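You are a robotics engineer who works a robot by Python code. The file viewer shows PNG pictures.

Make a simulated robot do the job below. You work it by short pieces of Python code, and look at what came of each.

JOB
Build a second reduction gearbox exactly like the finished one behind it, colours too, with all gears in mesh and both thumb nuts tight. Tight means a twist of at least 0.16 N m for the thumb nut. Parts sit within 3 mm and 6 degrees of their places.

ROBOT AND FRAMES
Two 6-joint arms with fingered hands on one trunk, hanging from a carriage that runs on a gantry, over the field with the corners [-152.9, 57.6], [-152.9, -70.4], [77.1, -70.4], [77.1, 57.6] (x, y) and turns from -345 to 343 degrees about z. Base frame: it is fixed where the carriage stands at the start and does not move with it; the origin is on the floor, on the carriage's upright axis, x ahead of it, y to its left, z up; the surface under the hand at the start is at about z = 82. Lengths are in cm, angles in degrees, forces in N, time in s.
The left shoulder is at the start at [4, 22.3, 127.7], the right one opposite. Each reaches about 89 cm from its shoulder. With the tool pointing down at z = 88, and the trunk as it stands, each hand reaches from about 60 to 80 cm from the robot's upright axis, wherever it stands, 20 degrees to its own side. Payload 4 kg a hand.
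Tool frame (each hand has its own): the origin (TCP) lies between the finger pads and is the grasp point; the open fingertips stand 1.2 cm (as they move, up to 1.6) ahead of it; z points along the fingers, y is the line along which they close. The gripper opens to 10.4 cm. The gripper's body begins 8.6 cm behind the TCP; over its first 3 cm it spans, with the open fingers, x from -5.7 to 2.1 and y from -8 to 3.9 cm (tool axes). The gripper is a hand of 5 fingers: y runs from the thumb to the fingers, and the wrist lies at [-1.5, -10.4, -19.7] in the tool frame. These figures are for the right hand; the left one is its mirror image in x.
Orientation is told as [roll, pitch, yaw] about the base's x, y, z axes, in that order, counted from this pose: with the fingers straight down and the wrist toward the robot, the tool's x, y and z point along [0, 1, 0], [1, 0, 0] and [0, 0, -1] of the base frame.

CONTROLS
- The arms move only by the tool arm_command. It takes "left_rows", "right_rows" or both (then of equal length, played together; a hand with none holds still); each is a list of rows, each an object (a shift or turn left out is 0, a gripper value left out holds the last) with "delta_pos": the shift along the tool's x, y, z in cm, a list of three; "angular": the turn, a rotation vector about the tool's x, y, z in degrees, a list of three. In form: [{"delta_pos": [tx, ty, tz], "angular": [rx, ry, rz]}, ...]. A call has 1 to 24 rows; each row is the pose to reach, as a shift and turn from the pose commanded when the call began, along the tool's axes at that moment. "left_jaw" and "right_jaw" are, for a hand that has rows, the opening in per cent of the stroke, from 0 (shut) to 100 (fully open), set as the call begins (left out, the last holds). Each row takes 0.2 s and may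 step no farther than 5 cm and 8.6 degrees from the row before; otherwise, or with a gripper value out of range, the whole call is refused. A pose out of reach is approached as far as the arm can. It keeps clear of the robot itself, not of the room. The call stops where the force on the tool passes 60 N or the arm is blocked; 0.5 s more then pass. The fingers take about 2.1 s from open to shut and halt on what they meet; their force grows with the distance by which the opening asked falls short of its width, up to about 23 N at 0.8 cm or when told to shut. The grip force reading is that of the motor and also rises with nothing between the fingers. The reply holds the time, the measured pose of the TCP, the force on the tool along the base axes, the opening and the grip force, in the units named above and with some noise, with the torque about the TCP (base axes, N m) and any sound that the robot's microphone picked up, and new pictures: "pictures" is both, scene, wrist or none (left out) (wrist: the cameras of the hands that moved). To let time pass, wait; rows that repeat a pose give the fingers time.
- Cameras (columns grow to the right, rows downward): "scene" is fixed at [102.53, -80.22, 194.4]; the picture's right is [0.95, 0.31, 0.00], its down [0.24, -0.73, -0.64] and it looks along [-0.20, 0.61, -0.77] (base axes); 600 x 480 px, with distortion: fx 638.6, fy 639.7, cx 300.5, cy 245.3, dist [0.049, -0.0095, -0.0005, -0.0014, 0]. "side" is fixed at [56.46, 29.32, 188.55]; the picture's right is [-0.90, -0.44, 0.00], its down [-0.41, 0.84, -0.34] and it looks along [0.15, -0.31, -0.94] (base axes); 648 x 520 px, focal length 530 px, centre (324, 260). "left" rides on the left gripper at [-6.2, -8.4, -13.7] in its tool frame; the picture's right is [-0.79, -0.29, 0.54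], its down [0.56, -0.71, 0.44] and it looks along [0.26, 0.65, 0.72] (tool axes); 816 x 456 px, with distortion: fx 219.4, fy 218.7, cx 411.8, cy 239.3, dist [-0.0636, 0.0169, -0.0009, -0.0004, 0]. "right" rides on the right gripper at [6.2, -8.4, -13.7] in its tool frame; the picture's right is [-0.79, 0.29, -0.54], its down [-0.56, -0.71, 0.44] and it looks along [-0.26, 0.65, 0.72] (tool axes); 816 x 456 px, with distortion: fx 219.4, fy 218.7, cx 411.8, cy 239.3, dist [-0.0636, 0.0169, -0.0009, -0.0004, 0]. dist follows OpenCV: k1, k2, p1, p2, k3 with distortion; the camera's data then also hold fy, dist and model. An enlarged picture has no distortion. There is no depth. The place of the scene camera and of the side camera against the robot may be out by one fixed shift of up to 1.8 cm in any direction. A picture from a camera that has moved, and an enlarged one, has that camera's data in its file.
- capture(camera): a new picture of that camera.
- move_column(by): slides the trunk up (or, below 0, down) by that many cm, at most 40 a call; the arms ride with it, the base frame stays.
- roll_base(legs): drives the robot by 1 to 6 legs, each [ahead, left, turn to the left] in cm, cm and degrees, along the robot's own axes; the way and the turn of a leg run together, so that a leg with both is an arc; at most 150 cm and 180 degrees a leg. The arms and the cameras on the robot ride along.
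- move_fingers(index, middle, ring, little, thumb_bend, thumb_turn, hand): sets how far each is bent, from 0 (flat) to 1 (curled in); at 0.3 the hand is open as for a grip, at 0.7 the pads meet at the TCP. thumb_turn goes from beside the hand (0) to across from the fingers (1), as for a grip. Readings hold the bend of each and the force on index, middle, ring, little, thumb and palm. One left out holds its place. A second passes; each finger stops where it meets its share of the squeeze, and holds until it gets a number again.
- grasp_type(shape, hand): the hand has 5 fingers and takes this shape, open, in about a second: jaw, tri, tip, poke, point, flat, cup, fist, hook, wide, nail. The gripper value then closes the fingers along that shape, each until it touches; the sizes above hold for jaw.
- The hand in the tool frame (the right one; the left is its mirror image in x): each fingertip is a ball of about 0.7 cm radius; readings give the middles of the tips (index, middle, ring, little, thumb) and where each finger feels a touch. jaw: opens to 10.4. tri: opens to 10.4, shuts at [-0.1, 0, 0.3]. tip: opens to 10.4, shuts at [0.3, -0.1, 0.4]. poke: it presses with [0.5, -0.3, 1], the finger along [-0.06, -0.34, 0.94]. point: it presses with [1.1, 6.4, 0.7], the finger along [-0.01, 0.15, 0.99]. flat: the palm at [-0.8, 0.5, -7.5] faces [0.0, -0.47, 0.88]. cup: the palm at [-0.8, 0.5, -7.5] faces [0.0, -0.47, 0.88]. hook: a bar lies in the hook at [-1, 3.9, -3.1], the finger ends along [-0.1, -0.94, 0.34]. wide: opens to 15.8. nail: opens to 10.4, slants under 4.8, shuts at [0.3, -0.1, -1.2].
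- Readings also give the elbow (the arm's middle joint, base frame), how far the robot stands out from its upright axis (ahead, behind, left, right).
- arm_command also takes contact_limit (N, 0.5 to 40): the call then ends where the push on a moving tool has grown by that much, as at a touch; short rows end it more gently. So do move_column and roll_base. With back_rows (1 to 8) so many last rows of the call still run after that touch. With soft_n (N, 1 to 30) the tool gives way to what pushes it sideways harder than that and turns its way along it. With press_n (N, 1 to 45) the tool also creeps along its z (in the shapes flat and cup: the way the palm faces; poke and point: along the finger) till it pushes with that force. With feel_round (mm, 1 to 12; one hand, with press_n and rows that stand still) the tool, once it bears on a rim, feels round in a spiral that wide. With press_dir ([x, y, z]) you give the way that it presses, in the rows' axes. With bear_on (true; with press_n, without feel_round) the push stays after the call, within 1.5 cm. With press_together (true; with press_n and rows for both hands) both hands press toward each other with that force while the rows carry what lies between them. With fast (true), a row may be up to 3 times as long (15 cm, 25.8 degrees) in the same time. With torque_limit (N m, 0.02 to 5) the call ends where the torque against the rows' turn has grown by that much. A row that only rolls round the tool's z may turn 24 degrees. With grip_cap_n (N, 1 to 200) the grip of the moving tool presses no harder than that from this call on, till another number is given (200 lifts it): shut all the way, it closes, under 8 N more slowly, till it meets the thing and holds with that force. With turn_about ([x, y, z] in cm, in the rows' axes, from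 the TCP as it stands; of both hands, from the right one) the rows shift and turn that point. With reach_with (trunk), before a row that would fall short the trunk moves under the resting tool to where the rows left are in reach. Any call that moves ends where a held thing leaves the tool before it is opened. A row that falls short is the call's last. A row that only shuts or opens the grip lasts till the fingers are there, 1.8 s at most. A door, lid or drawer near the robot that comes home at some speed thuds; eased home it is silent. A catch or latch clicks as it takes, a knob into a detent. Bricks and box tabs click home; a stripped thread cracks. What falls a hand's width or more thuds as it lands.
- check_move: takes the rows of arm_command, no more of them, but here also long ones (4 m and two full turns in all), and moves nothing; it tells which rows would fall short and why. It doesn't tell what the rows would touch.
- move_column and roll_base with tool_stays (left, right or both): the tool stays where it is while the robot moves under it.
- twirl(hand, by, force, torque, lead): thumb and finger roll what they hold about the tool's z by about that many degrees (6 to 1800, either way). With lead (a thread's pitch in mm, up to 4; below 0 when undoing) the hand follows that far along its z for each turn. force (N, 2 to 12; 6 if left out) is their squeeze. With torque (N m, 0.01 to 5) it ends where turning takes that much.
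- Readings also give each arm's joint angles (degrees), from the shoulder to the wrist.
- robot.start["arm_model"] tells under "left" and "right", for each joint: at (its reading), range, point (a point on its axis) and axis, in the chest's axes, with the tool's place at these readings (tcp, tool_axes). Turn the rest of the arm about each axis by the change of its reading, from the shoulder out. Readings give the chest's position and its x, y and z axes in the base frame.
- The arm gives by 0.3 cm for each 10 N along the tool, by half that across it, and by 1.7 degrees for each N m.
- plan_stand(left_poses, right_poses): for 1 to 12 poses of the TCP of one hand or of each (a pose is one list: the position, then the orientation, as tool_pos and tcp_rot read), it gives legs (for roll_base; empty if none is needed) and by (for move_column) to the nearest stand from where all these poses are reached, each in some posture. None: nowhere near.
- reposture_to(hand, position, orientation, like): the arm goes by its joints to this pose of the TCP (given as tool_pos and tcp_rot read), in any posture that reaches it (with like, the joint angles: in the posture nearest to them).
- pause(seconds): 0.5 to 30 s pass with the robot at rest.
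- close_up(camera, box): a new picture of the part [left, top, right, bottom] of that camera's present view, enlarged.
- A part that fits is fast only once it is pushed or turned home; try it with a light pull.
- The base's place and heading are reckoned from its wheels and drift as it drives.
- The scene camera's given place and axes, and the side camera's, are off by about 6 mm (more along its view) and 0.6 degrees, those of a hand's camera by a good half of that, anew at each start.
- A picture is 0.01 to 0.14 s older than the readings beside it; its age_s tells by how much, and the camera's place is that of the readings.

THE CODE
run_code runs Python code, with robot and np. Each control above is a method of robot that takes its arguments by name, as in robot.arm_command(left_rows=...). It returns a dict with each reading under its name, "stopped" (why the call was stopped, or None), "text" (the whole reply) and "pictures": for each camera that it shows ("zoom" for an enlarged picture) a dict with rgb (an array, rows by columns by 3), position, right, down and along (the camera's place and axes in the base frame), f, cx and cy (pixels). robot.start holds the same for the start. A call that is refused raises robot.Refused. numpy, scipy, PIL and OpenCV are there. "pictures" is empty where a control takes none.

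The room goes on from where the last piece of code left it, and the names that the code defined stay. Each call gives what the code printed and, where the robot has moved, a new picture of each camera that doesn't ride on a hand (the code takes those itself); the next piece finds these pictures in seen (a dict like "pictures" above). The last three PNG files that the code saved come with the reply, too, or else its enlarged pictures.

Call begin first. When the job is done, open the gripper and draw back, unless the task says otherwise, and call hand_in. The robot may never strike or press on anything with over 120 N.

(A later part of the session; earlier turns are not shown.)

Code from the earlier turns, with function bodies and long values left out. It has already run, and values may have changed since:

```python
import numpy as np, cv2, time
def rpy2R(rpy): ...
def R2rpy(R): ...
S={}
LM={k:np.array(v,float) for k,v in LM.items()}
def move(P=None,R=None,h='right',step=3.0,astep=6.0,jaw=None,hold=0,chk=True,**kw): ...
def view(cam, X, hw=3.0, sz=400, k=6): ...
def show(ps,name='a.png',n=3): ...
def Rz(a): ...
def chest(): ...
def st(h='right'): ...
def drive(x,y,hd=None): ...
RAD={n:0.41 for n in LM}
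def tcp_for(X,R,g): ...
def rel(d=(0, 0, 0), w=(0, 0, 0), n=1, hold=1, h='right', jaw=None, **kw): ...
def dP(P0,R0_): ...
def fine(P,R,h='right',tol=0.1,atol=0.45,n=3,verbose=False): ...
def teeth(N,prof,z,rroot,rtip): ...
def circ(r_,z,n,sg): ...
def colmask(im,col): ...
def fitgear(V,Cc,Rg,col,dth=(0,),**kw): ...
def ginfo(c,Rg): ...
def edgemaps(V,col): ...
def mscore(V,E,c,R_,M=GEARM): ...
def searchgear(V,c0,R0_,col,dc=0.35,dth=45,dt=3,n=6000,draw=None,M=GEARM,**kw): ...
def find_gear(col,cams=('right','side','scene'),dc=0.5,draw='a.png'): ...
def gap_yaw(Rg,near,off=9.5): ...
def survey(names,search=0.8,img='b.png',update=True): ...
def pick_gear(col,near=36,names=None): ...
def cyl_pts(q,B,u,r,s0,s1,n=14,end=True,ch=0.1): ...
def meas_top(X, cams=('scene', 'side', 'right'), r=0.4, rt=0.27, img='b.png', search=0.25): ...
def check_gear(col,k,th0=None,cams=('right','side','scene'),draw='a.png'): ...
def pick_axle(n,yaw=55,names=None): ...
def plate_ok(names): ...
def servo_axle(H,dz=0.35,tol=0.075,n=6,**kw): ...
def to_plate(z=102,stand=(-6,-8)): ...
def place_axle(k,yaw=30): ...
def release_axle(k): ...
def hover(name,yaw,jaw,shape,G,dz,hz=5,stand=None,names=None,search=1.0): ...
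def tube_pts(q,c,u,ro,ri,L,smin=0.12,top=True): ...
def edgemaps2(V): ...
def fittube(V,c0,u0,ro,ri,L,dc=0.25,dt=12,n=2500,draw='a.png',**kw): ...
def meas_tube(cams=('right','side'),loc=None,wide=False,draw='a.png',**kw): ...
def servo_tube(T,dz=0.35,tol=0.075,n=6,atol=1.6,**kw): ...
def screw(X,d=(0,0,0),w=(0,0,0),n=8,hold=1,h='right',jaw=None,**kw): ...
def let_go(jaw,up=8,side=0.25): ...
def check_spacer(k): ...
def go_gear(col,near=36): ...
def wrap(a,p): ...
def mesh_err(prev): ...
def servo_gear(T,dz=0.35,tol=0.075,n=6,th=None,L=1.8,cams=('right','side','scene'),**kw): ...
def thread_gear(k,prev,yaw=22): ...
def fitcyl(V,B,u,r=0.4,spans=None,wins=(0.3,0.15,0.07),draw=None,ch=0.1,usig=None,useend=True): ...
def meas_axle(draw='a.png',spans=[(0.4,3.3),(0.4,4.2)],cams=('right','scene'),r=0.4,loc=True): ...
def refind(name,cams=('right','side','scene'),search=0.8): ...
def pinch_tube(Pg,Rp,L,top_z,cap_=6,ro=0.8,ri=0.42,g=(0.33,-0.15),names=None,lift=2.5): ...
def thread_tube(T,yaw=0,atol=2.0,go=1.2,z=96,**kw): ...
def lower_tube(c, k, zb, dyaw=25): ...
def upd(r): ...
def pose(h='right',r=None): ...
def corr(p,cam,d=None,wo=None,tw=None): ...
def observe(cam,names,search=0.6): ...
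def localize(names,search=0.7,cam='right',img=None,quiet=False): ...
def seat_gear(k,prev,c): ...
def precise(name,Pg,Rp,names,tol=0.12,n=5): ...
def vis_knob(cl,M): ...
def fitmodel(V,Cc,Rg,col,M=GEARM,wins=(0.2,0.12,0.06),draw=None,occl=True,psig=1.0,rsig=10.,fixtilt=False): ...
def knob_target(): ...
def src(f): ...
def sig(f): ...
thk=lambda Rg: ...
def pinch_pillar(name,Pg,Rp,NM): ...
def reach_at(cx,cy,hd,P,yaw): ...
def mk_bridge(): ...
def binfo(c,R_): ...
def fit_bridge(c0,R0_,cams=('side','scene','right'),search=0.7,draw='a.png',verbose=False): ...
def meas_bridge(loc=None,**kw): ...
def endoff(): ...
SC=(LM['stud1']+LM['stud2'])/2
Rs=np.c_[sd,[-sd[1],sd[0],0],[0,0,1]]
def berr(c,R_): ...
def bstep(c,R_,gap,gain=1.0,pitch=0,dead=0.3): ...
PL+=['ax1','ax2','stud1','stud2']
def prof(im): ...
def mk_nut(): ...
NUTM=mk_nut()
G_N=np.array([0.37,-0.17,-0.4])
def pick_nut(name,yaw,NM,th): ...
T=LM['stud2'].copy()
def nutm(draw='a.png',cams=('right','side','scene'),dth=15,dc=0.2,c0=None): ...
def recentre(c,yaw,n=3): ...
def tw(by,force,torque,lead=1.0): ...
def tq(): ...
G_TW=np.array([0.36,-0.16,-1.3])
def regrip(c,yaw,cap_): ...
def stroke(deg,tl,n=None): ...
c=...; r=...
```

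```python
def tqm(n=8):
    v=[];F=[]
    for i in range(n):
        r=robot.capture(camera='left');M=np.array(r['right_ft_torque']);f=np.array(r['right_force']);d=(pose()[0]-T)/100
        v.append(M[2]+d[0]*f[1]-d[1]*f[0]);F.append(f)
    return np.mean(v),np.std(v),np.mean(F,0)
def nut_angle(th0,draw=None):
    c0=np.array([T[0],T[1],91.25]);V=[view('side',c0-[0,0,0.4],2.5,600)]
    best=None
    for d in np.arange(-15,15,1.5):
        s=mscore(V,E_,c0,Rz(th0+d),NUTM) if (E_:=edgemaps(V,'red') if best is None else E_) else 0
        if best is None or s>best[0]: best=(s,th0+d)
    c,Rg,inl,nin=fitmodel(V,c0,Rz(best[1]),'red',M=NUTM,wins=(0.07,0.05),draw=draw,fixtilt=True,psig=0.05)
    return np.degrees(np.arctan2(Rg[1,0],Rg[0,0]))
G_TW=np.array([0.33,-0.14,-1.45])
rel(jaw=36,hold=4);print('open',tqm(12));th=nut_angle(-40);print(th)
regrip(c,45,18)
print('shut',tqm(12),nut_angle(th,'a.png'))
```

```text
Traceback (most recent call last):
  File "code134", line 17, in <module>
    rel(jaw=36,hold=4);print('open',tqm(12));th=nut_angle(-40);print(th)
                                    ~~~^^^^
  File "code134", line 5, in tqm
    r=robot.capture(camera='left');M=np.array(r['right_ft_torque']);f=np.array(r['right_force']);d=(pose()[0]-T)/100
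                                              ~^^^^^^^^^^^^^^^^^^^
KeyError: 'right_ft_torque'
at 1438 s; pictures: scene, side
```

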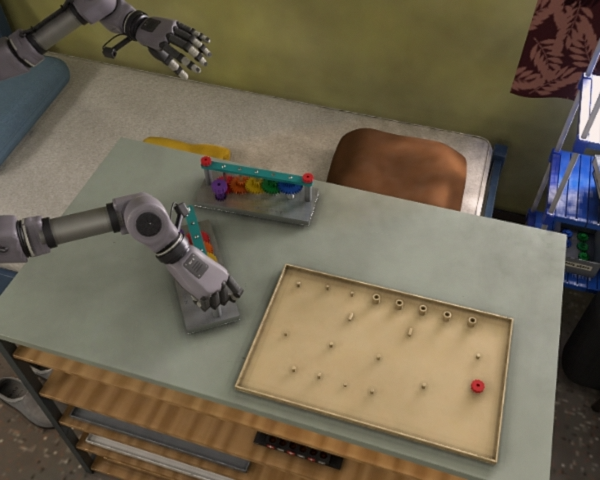

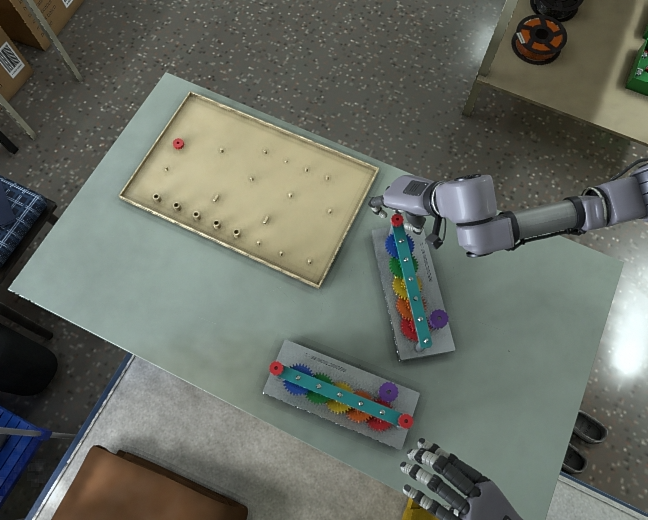

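```python
def tqm(n=5):
    v=[];F=[]
    for i in range(n):
        upd(robot.pause(seconds=0.5));v.append(tq());F.append(S['right_mean force'])
    return round(float(np.mean(v)),3),round(float(np.std(v)),3),np.mean(F,0).round(1)
def nut_angle(th0,draw=None):
    c0=np.array([T[0],T[1],91.25]);V=[view('side',c0-[0,0,0.4],2.5,600)];E_=edgemaps(V,'red')
    ds=np.arange(-15,15,1.0);b=th0+ds[np.argmax([mscore(V,E_,c0,Rz(th0+d),NUTM) for d in ds])]
    c,Rg,inl,nin=fitmodel(V,c0,Rz(b),'red',M=NUTM,wins=(0.07,0.05),draw=draw,fixtilt=True,psig=0.05)
    return b+wrap(np.degrees(np.arctan2(Rg[1,0],Rg[0,0]))-b,360)
print('open',tqm(12));th=nut_angle(-40);print(th)
regrip(c,45,18)
print('shut',tqm(8),nut_angle(th,'a.png'))
```

```text
open (-0.011, 0.024, array([-0.,  0., -0.]))
-39.49670939540604
   centred [0.07 0.   0.01]
t 1452.7 P [ 64.16 -18.23  89.8 ] rpy [ 0.2  -0.4  44.96] F [0.4, 2.2, 0.8] w 1.79 gf 14.4 ff [13.2, 0.0, 0.1, 0.0, 11.8, 0.0]
   tq open -0.019 shut 0.004 [0.58, 1.02, -1.17] [0.19, -1.42, -1.3]
shut (0.012, 0.014, array([-0.7,  2.1, -0.1])) -40.268724383227294
at 1457 s; pictures: scene, side, a.png
```

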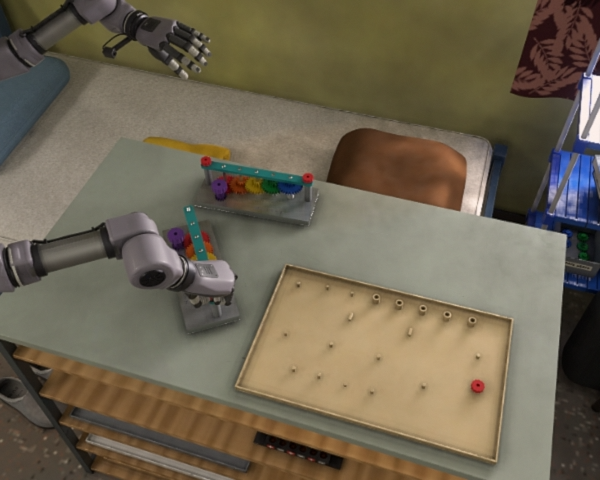

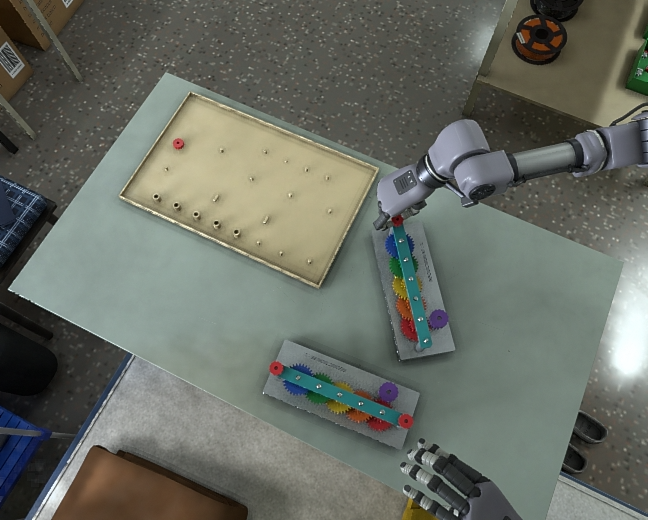

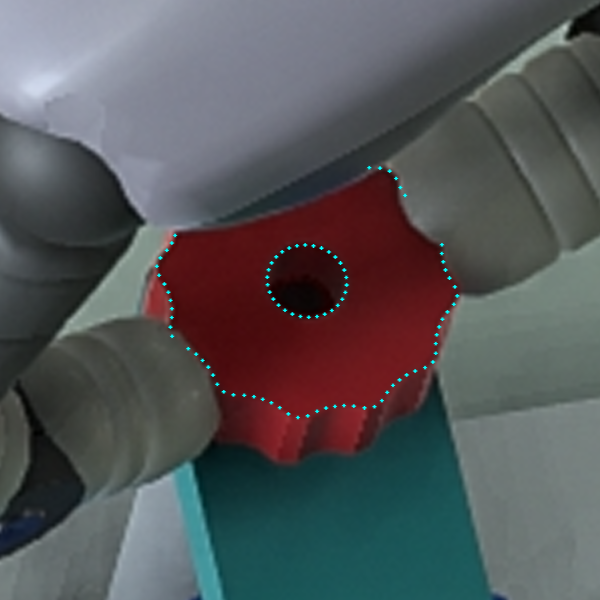

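```python
def tighten(th,goal=0.22,step=5,nmax=12):
    for i in range(nmax):
        r=screw(T,(0,0,0),(0,0,-step),n=3,hold=1);snd=[l for l in r['text'].split('\n') if 'sound' in l.lower() or 'crack' in l or 'click' in l]
        t1=tq();t,s_,F=tqm(4);th=nut_angle(th-step*0.5)
        print('yaw %.1f nut %.1f tq %.3f / %.3f+-%.3f'%(R2rpy(pose()[1])[2],th,t1,t,s_),F,'gf',S['right_grasp_force'],S['right_finger forces'][0],S['right_finger forces'][4],'w',S['right_width'],r['stopped'] or '',snd)
        if t>=goal or r['stopped'] or snd or np.hypot(*F[:2])>6: break
    return th
th=tighten(-40.3,nmax=8)
plate_ok(['stud1','nk','ax1'])
show([view(k,T+[0,0,0.3],2.5,450) for k in('right','scene','side','left')],'b.png',4)
```

```text
yaw 40.4 nut -41.2 tq 0.065 / 0.071+-0.022 [-1.1  2.2  0.4] gf 18.6 18.0 16.7 w 1.76  []
yaw 35.5 nut -47.3 tq 0.120 / 0.109+-0.012 [-0.1 -0.2  0.1] gf 17.8 17.4 17.8 w 1.76  []
yaw 30.3 nut -53.3 tq 0.106 / 0.085+-0.008 [-0.1 -0.9 -0.3] gf 18.1 17.1 17.4 w 1.76  []
yaw 25.4 nut -58.0 tq 0.106 / 0.079+-0.005 [0.4 0.3 0. ] gf 18.1 17.0 16.7 w 1.76  []
yaw 20.5 nut -59.8 tq 0.130 / 0.123+-0.014 [-0.6 -0.1  0.2] gf 18.0 17.7 18.2 w 1.74  []
yaw 15.4 nut -65.7 tq 0.176 / 0.178+-0.021 [ 0.1  2.4 -0.1] gf 18.4 19.8 18.4 w 1.76  []
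yaw 10.4 nut -71.7 tq 0.143 / 0.125+-0.023 [-0.6 -0.1  0.2] gf 18.4 17.8 20.5 w 1.78  []
yaw 5.4 nut -74.2 tq 0.187 / 0.182+-0.011 [ 0.  -0.5 -0.1] gf 18.2 18.5 20.2 w 1.77  []
plate check [[0.01, -0.0, 0.0], [-0.01, 0.0, 0.0], [-0.02, -0.01, 0.0]]
at 1480 s; pictures: scene, side, b.png
```

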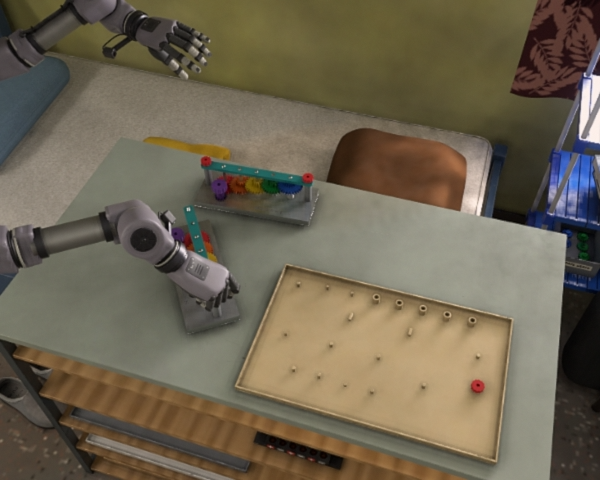

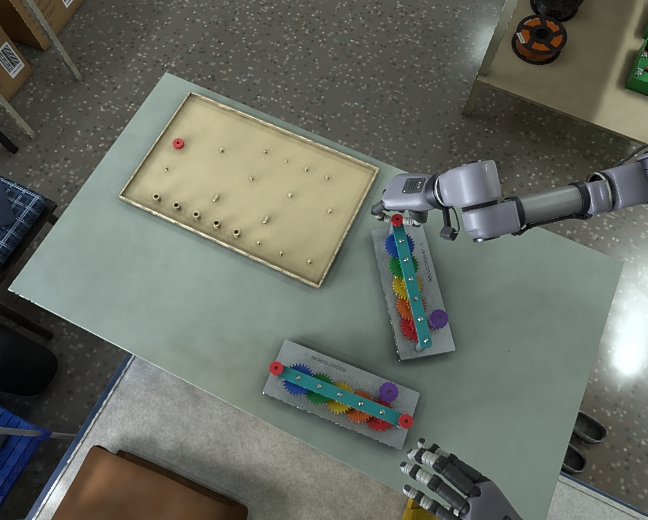

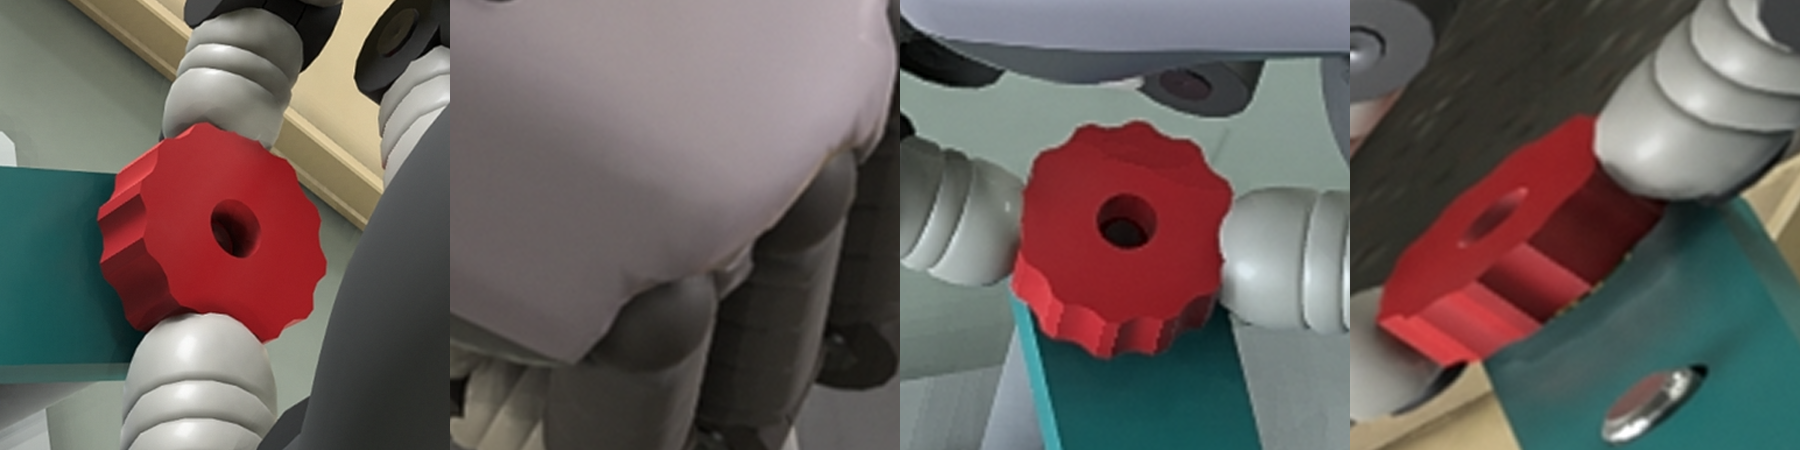

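```python
th=tighten(th,goal=0.225,step=4,nmax=6)
plate_ok(['stud1','nk','ax1'])
show([view(k,T+[0,0,0.3],2.5,450) for k in('right','scene','side','left')],'b.png',4)
```

```text
yaw 1.5 nut -76.7 tq 0.178 / 0.209+-0.016 [-0.3 -0.3  0. ] gf 18.4 19.2 20.9 w 1.77  []
yaw -2.6 nut -77.0 tq 0.181 / 0.169+-0.004 [-0.9  2.2 -0.1] gf 18.5 18.5 16.6 w 1.77  []
yaw -6.6 nut -77.0 tq 0.219 / 0.179+-0.011 [-1.4  3.   0.4] gf 17.8 18.2 17.8 w 1.76  []
yaw -10.6 nut -76.9 tq 0.108 / 0.145+-0.011 [-1.1  2.4  0.5] gf 18.4 16.6 18.9 w 1.76  []
yaw -14.6 nut -77.0 tq 0.156 / 0.174+-0.015 [-0.4  0.7  0.2] gf 17.0 16.5 18.0 w 1.74  []
yaw -18.6 nut -77.7 tq 0.209 / 0.227+-0.029 [-0.6  0.4  0.3] gf 17.7 17.3 19.0 w 1.74  []
plate check [[0.01, -0.0, 0.0], [-0.0, 0.0, 0.0], [-0.01, -0.01, 0.0]]
at 1498 s; pictures: scene, side, b.png
```

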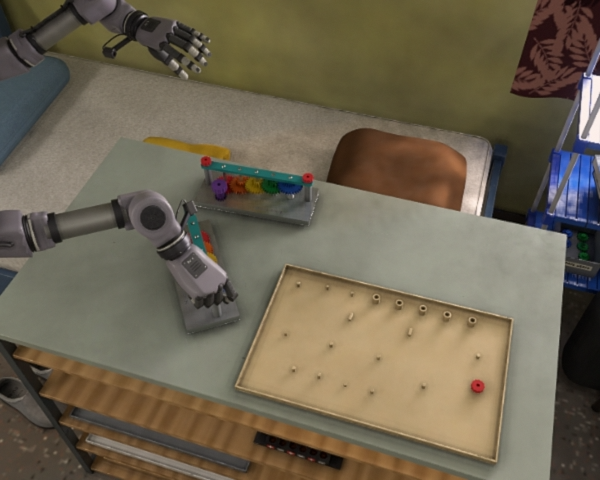

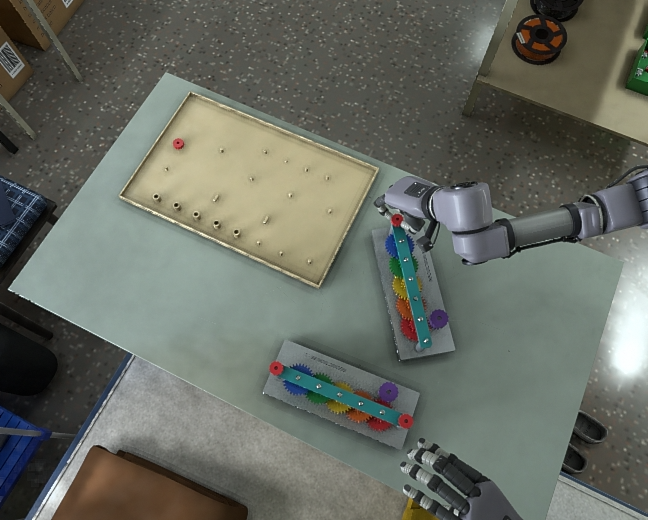

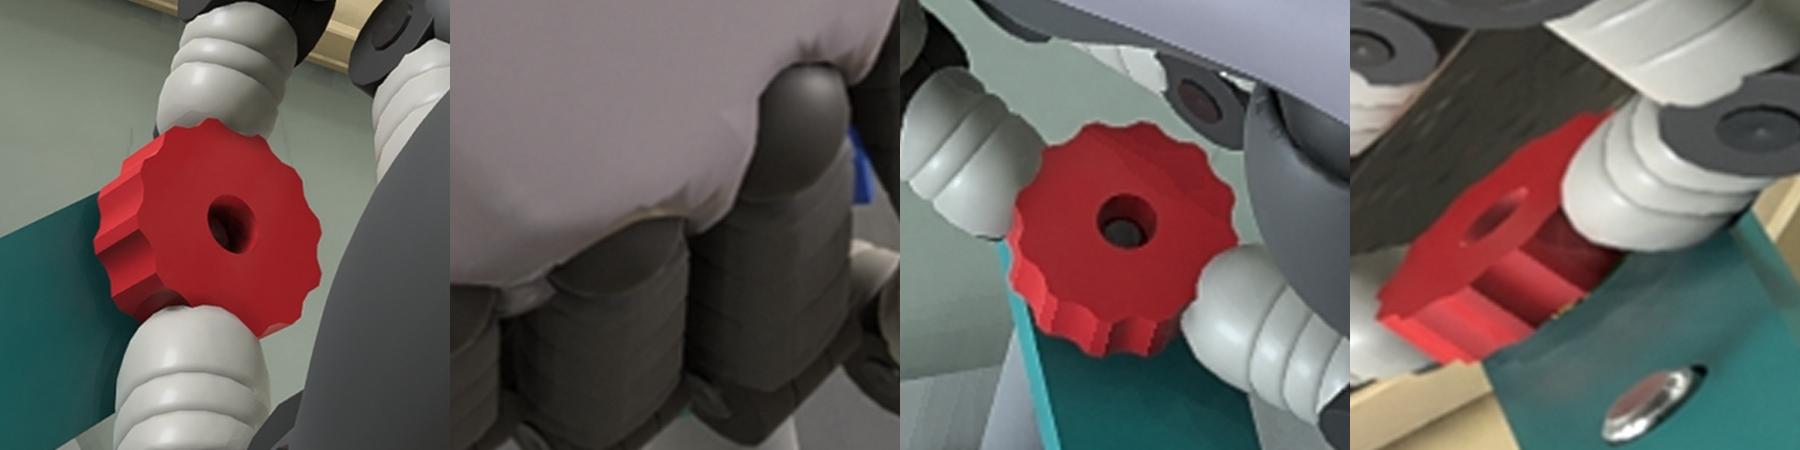

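```python
regrip(c,40,22)
print('shut',tqm(5),nut_angle(th))
th=tighten(th,goal=0.24,step=4,nmax=7)
rel(jaw=36,hold=5);print('open',tqm(8));th=nut_angle(th,'a.png');print(th)
plate_ok(['stud1','nk','ax1'])
```

```text
centred [-0.09 -0.04 -0.02]
t 1507.8 P [ 64.11 -18.22  89.84] rpy [ 0.1  -0.2  40.04] F [-1.3, 0.9, 0.6] w 1.73 gf 9.8 ff [9.0, 0.0, 0.0, 0.0, 8.9, 0.1]
   tq open -0.009 shut 0.002 [0.61, 0.92, -1.21] [0.13, -1.52, -1.33]
shut (0.004, 0.017, array([-0.8,  0.9,  0.1])) -77.66417472856416
yaw 36.3 nut -77.2 tq 0.049 / 0.042+-0.039 [-0.2 -0.1  0.1] gf 22.5 18.5 18.7 w 1.7  []
yaw 32.5 nut -78.5 tq 0.118 / 0.125+-0.020 [-2.2  0.8  0.2] gf 21.9 20.4 21.2 w 1.63  []
yaw 28.6 nut -82.1 tq 0.145 / 0.154+-0.026 [-2.3 -0.4 -0.2] gf 22.0 20.1 21.9 w 1.63  []
yaw 24.6 nut -87.5 tq 0.165 / 0.149+-0.016 [-1.2 -0.8  0. ] gf 22.4 20.8 22.1 w 1.65  []
yaw 20.4 nut -91.9 tq 0.179 / 0.165+-0.008 [-1.9 -2.4  0.1] gf 21.4 19.7 22.9 w 1.65  []
yaw 16.6 nut -93.2 tq 0.184 / 0.178+-0.020 [-1.4 -2.8 -0.4] gf 22.2 20.2 22.9 w 1.64  []
yaw 12.5 nut -98.1 tq 0.169 / 0.188+-0.018 [-2.4 -1.7 -0.1] gf 22.2 20.1 23.3 w 1.62  []
open (0.003, 0.024, array([0. , 0.1, 0.1]))
-97.37307872547125
plate check [[0.01, -0.0, 0.0], [-0.0, 0.0, 0.0], [-0.01, -0.01, 0.0]]
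at 1539 s; pictures: scene, side, a.png
```

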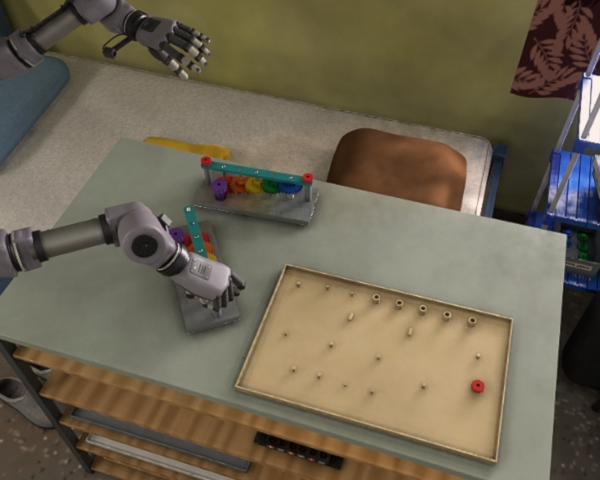

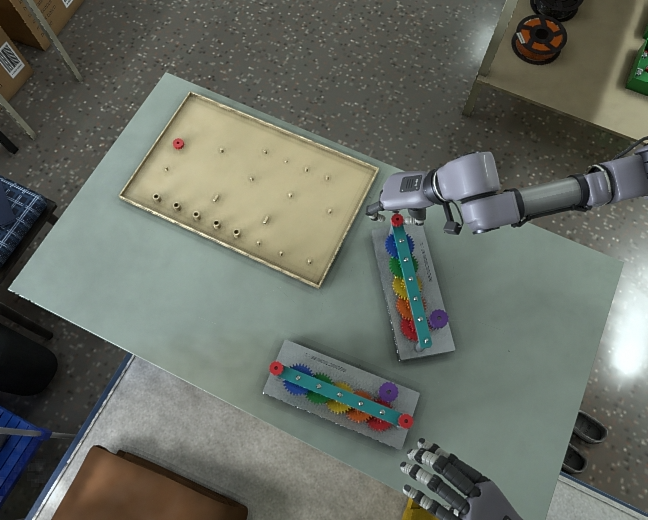

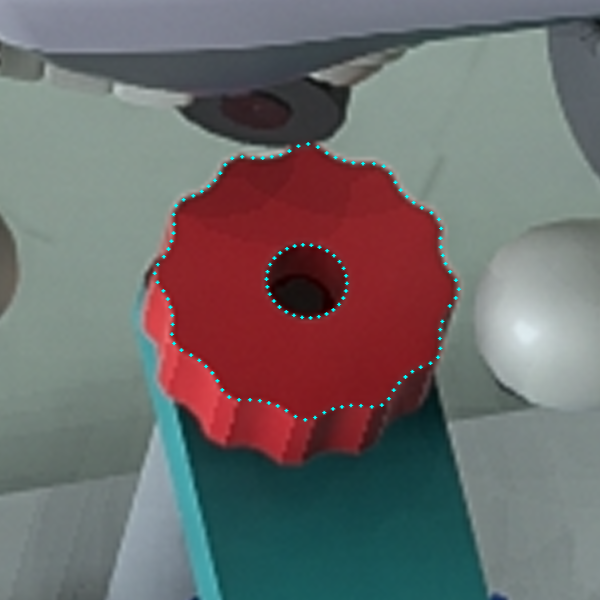

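```python
G_TW=np.array([0.33,-0.16,-1.27])
regrip(c,44,23)
print('shut',tqm(6),nut_angle(th),S['right_touch'])
th=tighten(th,goal=0.24,step=4,nmax=8);print(S['right_touch'],S['right_fingertips'])
V=[view(k,T+[0,0,0.0],2.5,450) for k in('right','scene','side','left')];show(V,'b.png',4)
plate_ok(['stud1','nk','ax1'])
```

```text
centred [ 0.04  0.05 -0.05]
t 1547.6 P [ 64.   -18.26  89.98] rpy [ 0.1   0.   43.86] F [-2.2, 0.6, -0.6] w 1.81 gf 22.6 ff [18.6, 0.0, 0.0, 0.0, 18.7, 0.0]
   tq open 0.030 shut 0.050 [0.59, 0.84, -1.3] [0.2, -1.51, -1.41]
shut (0.025, 0.015, array([-2.3,  0.9,  0.1])) -97.517465998703 [[0.55, 0.89, -1.32], None, None, None, [0.22, -1.52, -1.44]]
yaw 40.0 nut -98.3 tq 0.069 / 0.074+-0.024 [-3.6  1.6  0.7] gf 23.1 20.9 20.5 w 1.8  []
yaw 36.3 nut -97.8 tq 0.127 / 0.120+-0.011 [-5.4  0.6  1.5] gf 23.1 20.7 21.4 w 1.75  []
yaw 32.4 nut -98.1 tq 0.178 / 0.170+-0.010 [-5.3  0.8  1.4] gf 23.1 21.1 21.2 w 1.75  []
yaw 28.3 nut -101.7 tq 0.188 / 0.195+-0.030 [-2.4  1.9 -0. ] gf 23.2 21.4 19.7 w 1.71  []
yaw 24.4 nut -106.0 tq 0.185 / 0.197+-0.016 [-4.9  2.4 -0. ] gf 23.4 21.6 21.0 w 1.71  []
yaw 20.3 nut -108.7 tq 0.198 / 0.212+-0.021 [-3.2  3.7  0. ] gf 23.2 22.3 20.6 w 1.71  []
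yaw 16.4 nut -112.5 tq 0.226 / 0.225+-0.007 [-3.6  3.5  0.1] gf 23.2 22.1 20.6 w 1.71  []
yaw 12.3 nut -112.3 tq 0.172 / 0.158+-0.013 [-1.3  1.4  0.4] gf 22.6 21.8 22.0 w 1.71  []
[[0.66, 1.04, -1.24], None, None, None, [-0.02, -1.43, -1.48]] [[0.7, 1.23, -1.2], [-0.98, -0.3, -5.9], [-2.71, -0.33, -6.69], [-4.25, -0.64, -7.07], [-0.04, -1.76, -1.41]]
plate check [[0.17, 0.32, 0.0], [0.01, 0.0, 0.0], [-0.0, -0.02, 0.0]]
at 1574 s; pictures: scene, side, b.png
```

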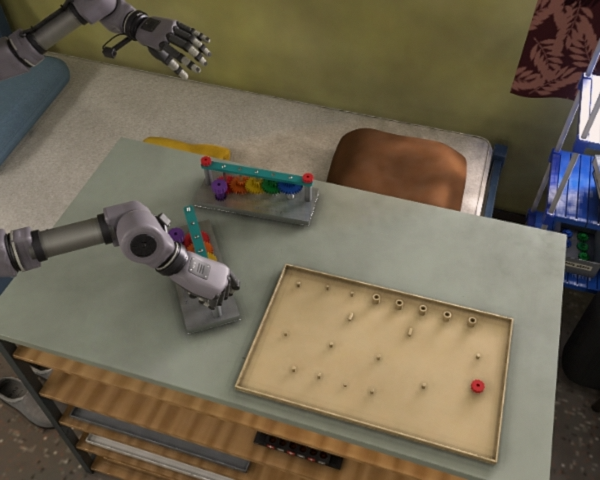

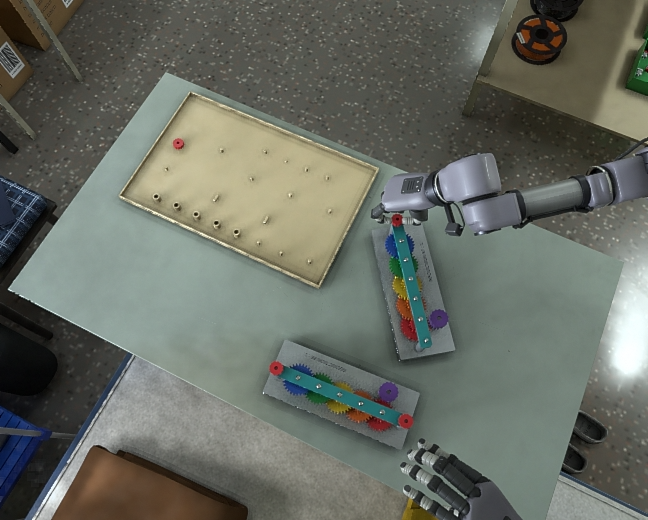

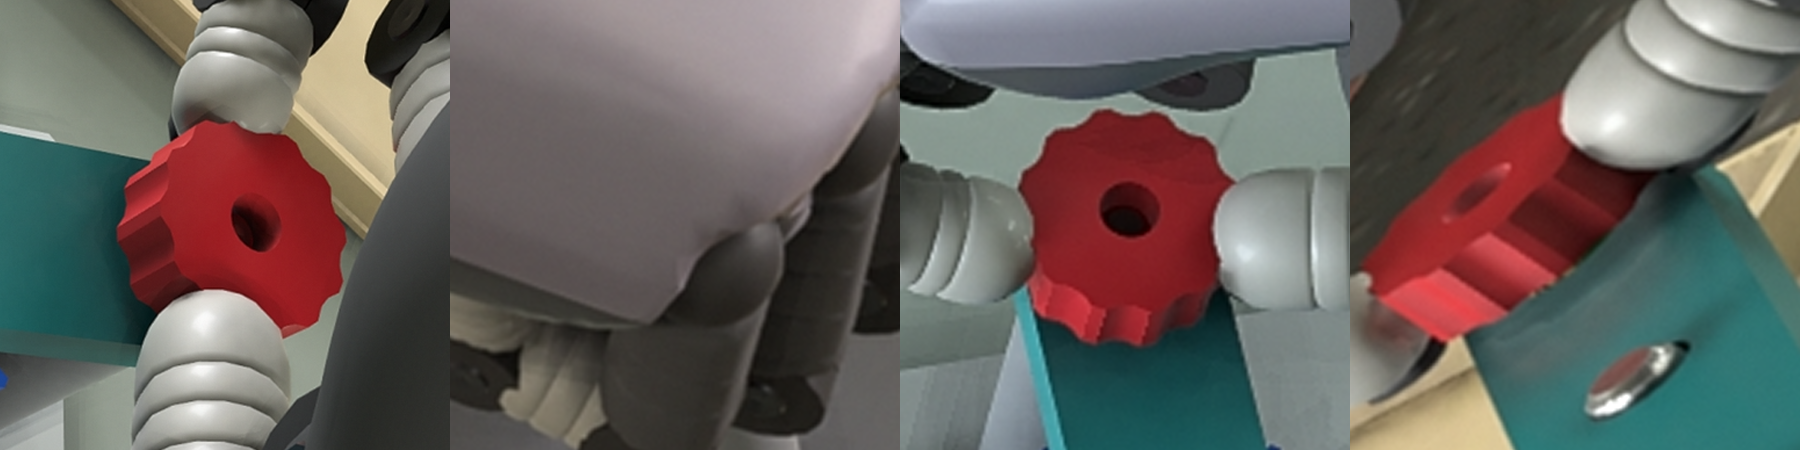

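```python
rel(jaw=36,hold=5);print('open',tqm(6))
r=rel((0,0,7),n=10,hold=0,contact_limit=4);assert not r['stopped']
move([74,-12,103],[0,0,60],step=2,hold=2)
localize(['mk','mn1','mn2','mt1','mt3','mt5','k2','k3','k4','k5','nut2'])
LM['nn2']=np.array([T[0],T[1],91.25]);RAD['nn2']=RAD['mn2']
survey(['nk','stud1','ax1','ax2','ax3','ax4','ax5','nn2','mn1','mn2'],update=False)
c,R_,inl,nin=fit_bridge(np.array([SC[0],SC[1],90.05]),Rs,cams=('side','scene'),search=0.5,draw='a.png',verbose=True);print('mine',binfo(c,R_),inl,nin)
```

```text
open (0.01, 0.017, array([ 0. ,  0.1, -0.1]))
loc shift [ 0.04  0.03  0.06  0.02 -0.02 -0.06] good ['mk', 'mn1', 'mn2', 'mt1', 'mt3', 'mt5', 'nut2'] bad []
nk [48.45 -3.84 88.05] moved [ 0.01 -0.    0.  ] 2 [ 0.01 -0.01  0.  ]
stud1 [49.24  1.94 90.83] moved [ 0.01 -0.    0.  ] 2 [-0.  0.  0.]
ax1 [51.74 -1.5  90.25] moved [ 0.01 -0.01  0.  ] 2 [-0.02  0.    0.  ]
ax2 [54.12 -4.8  90.25] moved [ 0.01 -0.01  0.  ] 1 
ax3 [56.49 -8.08 90.25] moved [-0.01 -0.04  0.  ] 2 [0.01 0.02 0.  ]
ax4 [ 58.84 -11.34  90.25] moved [-0.04 -0.01  0.  ] 1 
ax5 [ 61.27 -14.66  90.25] moved [-0.   -0.04  0.  ] 1 
nn2 [ 63.75 -18.08  91.25] moved [ 0.01 -0.    0.  ] 2 [ 0.   -0.02  0.  ]
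mn1 [47.14 16.9  91.27] moved [-0.01 -0.    0.  ] 1 
mn2 [71.79 18.71 91.27] moved [-0.01  0.01  0.  ] 2 [-0.03  0.01  0.  ]
holes [('si', 1), ('si', 2), ('si', 3), ('si', 4), ('si', 5), ('sc', 1), ('sc', 2), ('sc', 3), ('sc', 4), ('sc', 5)] c [56.51 -8.06 90.05] dir -54.30 pitch 0.02 roll 0.00
mine c [56.51 -8.06 90.04] dir -54.36 pitch -0.03 roll -0.91 0.862992125984252 548
at 1585 s; pictures: scene, side, b.png, a.png
```

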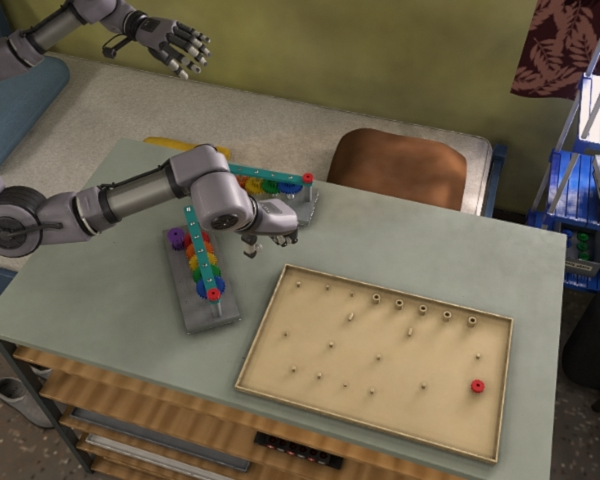

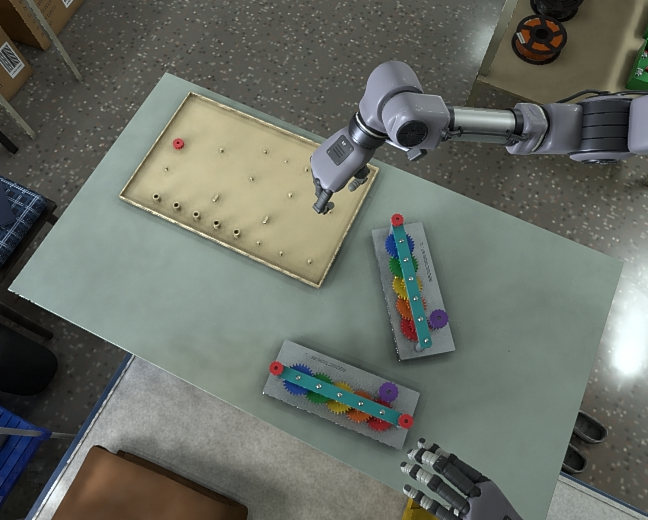

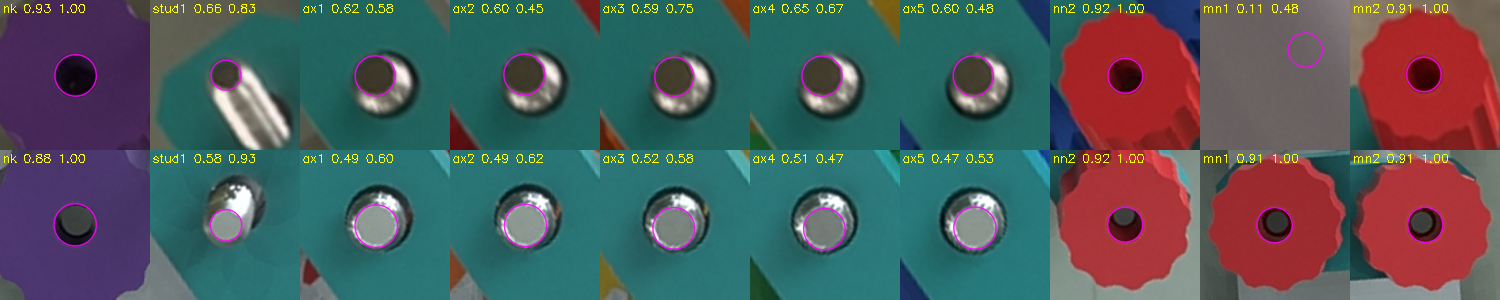

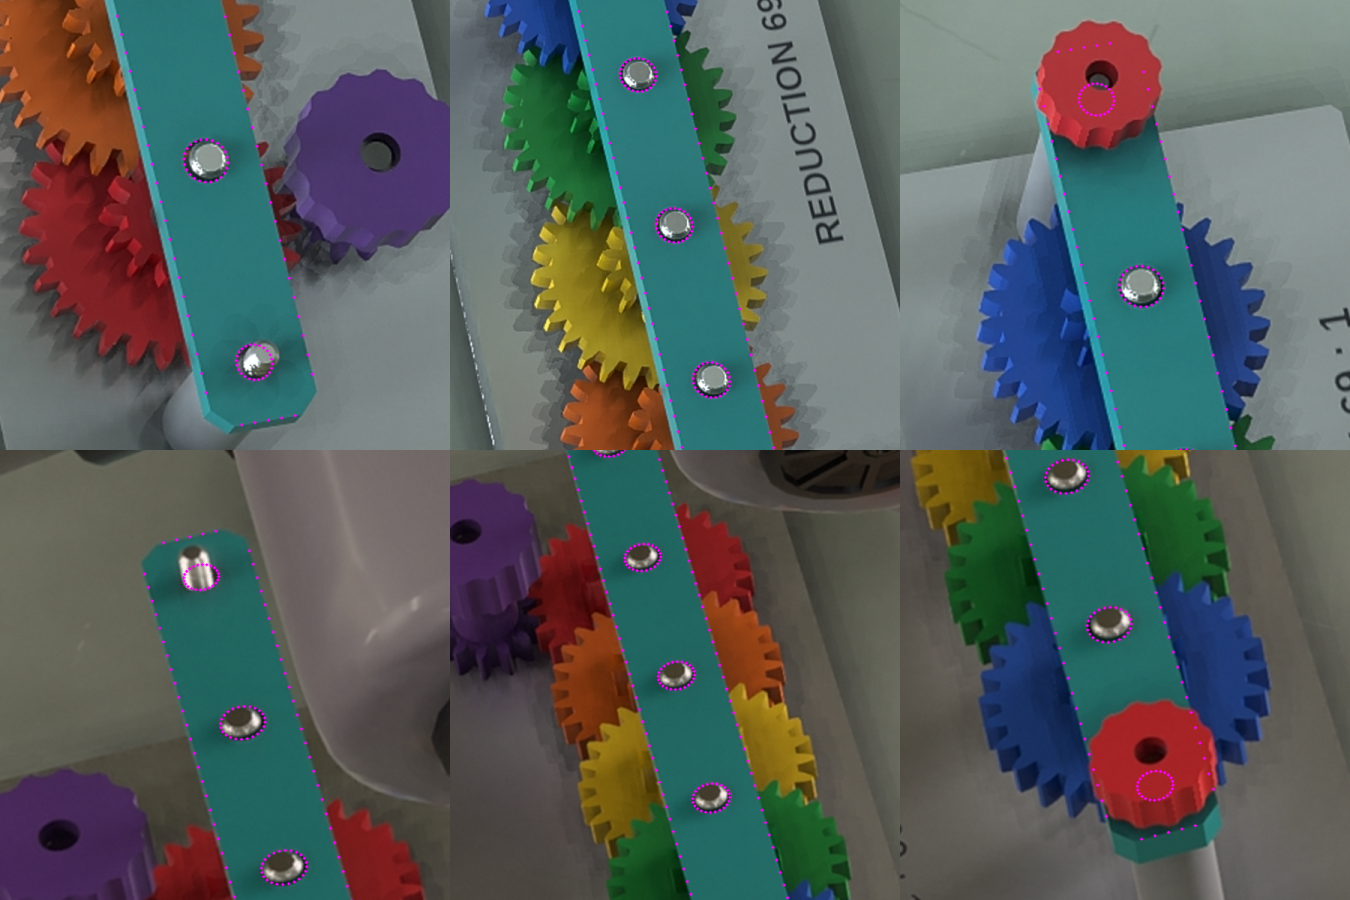

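```python
TH2=th
NM=['k2','k3','k4','k5']
X=LM['nut2'].copy()
C,_=chest();move([C[0]+63,C[1]+2,102],[0,0,35],step=2,astep=5,jaw=35)
drive(53,-20)
Rp=rpy2R([0,0,35]);Pg=tcp_for([X[0],X[1],82.2],Rp,G_N);print(Pg)
move(Pg+[0,0,10],Rp,step=2,hold=2);localize(NM,img='c.png');refind('nut2');X=LM['nut2'].copy();Pg=tcp_for([X[0],X[1],82.2],Rp,G_N)
V=[view(k,X-[0,0,0.3],2.2,500) for k in('right','side','scene')]
c,Rg,inl,sc=searchgear(V,X,np.eye(3),'red',dc=0.1,dt=1,dth=15,n=1500,draw='b.png',M=NUTM);print(ginfo(c,Rg),inl,sc)
move(Pg+[0,0,3],Rp,step=1.5,hold=2);localize(NM+['nut2'],search=0.4);fine(Pg+[0,0,3],Rp);st()
show([view(k,X+[0,0,1],7,450) for k in('right','scene','side','left')],'a.png',4)
```

```text
[117.47 -17.85  81.8 ]
loc shift [ 0.18  0.23 -0.04  0.04 -0.01 -0.01] good ['k3', 'k4', 'k5'] bad []
nut2 seen at [[0.0, -0.01, 0.0], [-0.0, -0.0, 0.0], [0.0, -0.0, 0.0]]
c [117.12 -17.65  83.24] tilt [-1.6  -0.49] th -0.39 0.9656084656084656 320.3444493738461
loc shift [-0.08 -0.06 -0.11  0.01 -0.02 -0.01] good ['k3', 'k4', 'k5', 'nut2'] bad []
t 1595.9 P [117.38 -17.91  84.84] rpy [ 0.   -0.1  35.23] F [0.3, 0.3, 0.9] w 3.69 gf 0.1 ff [0.1, 0.1, 0.0, 0.0, 0.1, 0.0]
at 1596 s; pictures: scene, side, c.png, b.png, a.png
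```

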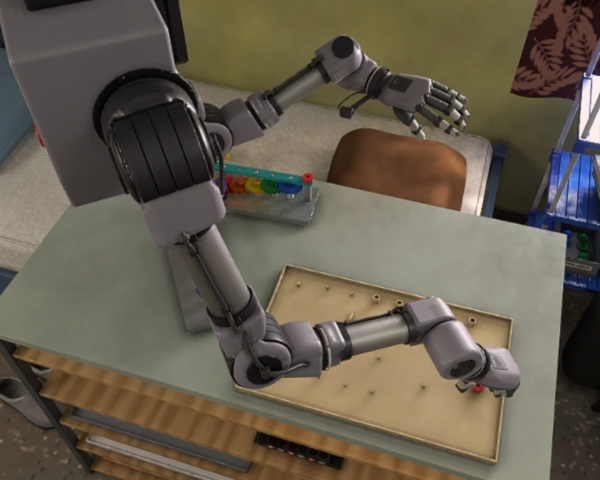

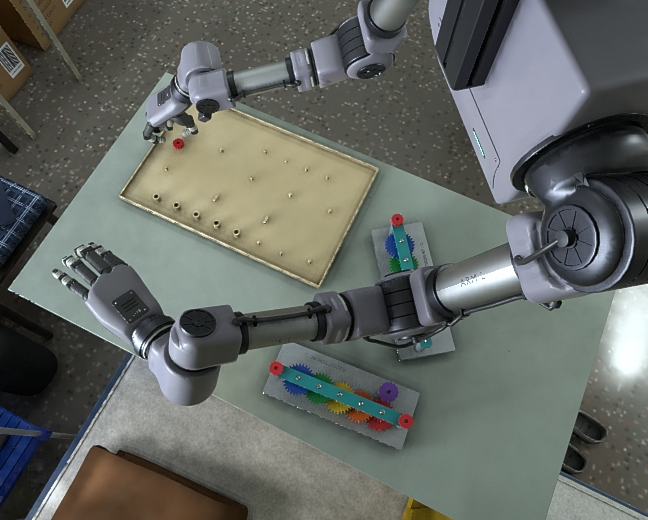

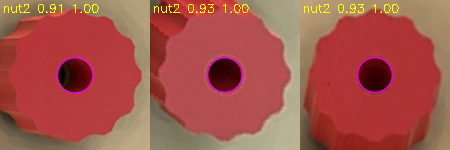

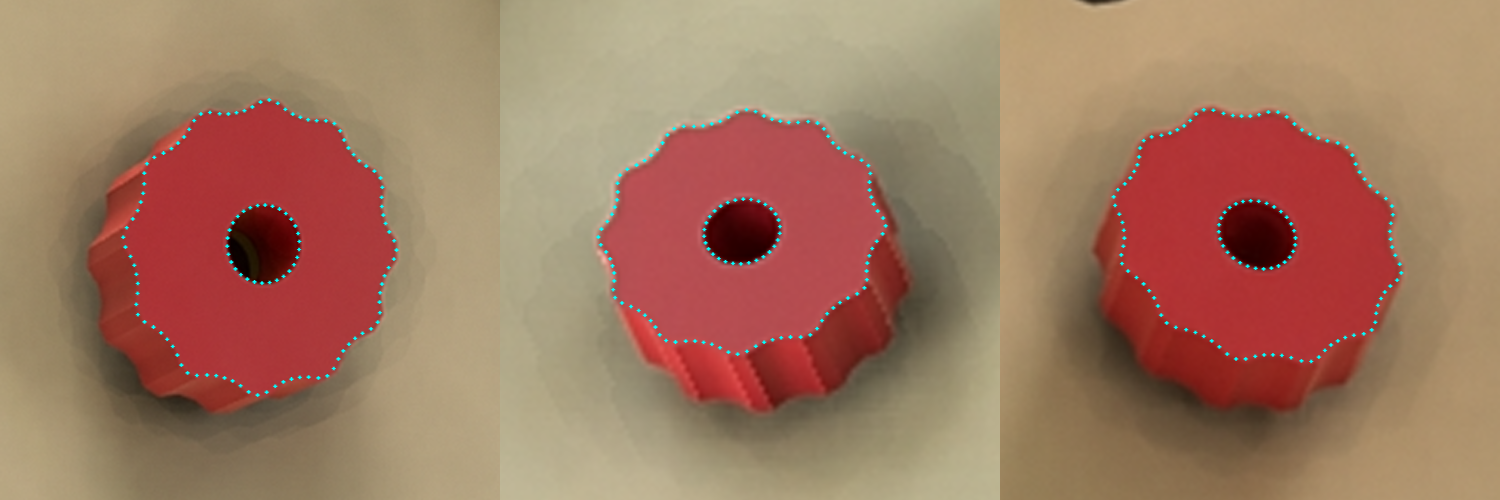

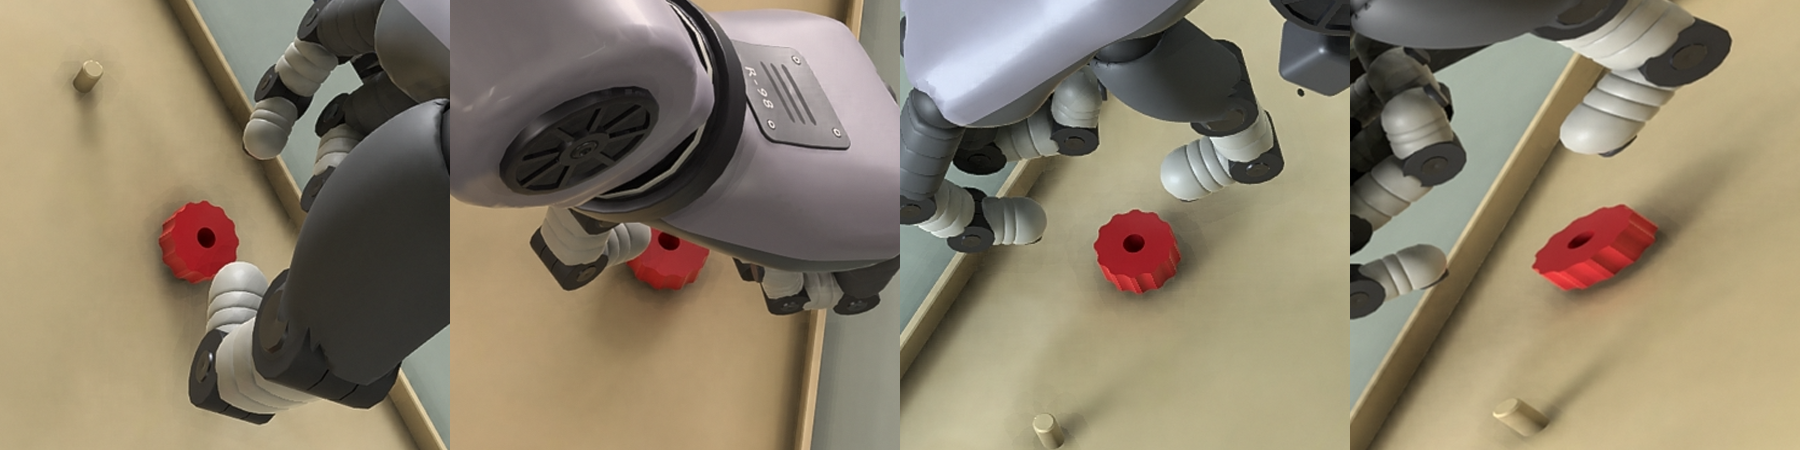

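```python
c,Rg=pick_nut('nut2',35,NM,-0.4)
```

```text
err [-0.31 -0.2  -0.04]
   err [-0.04  0.07 -0.11]
   err [0.05 0.06 0.03]
t 1599.2 P [117.43 -17.91  82.07] rpy [ 0.19  0.4  34.69] F [1.0, 0.3, -0.1] w 3.69 gf 0.2 ff [0.0, 0.1, 0.0, 0.0, 0.0, 0.1]
t 1600.8 P [117.41 -17.83  81.8 ] rpy [ 0.2   0.3  34.79] F [1.4, 0.0, 2.4] w 3.7 gf 0.1 ff [2.4, 0.0, 0.0, 0.0, 0.0, 0.0]
[[0.87, 2.34, -1.21], [-1.06, -0.44, -4.78], [-2.59, -0.68, -5.62], [-4.26, -0.94, -6.21], [0.24, -2.58, -1.33]] [[1.2, 1.96, -0.4], None, None, None, None]
t 1603.4 P [117.29 -17.85  81.79] rpy [ 0.2   0.3  34.79] F [0.1, -0.9, 2.5] w 1.96 gf 7.0 ff [7.6, 0.0, 0.0, 0.1, 8.0, 0.0]
[[0.68, 1.36, -1.2], [-0.98, -0.21, -5.91], [-2.76, -0.49, -6.52], [-4.3, -0.83, -7.0], [0.04, -1.87, -1.32]] [[0.57, 1.05, -1.17], None, None, None, [0.16, -1.41, -1.1]]
t 1604.9 P [117.37 -17.74  84.01] rpy [ 0.3   0.4  34.69] F [-0.3, 1.0, -0.5] w 1.9 gf 6.8 ff [6.0, 0.0, 0.0, 0.0, 6.0, 0.0]
[[0.68, 1.36, -1.2], [-0.98, -0.21, -5.91], [-2.76, -0.49, -6.52], [-4.27, -0.71, -6.94], [-0.03, -2.05, -1.24]] [[0.61, 1.02, -1.11], None, None, None, [0.17, -1.36, -1.24]]
c [117.02 -17.57  85.7 ] tilt [2.18 0.07] th 3.03 inl 0.78 sc 146 tool [ 0.35 -0.2  -1.69] [-0.88  1.43]
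at 1605 s; pictures: scene, side, b.png, a.png
```

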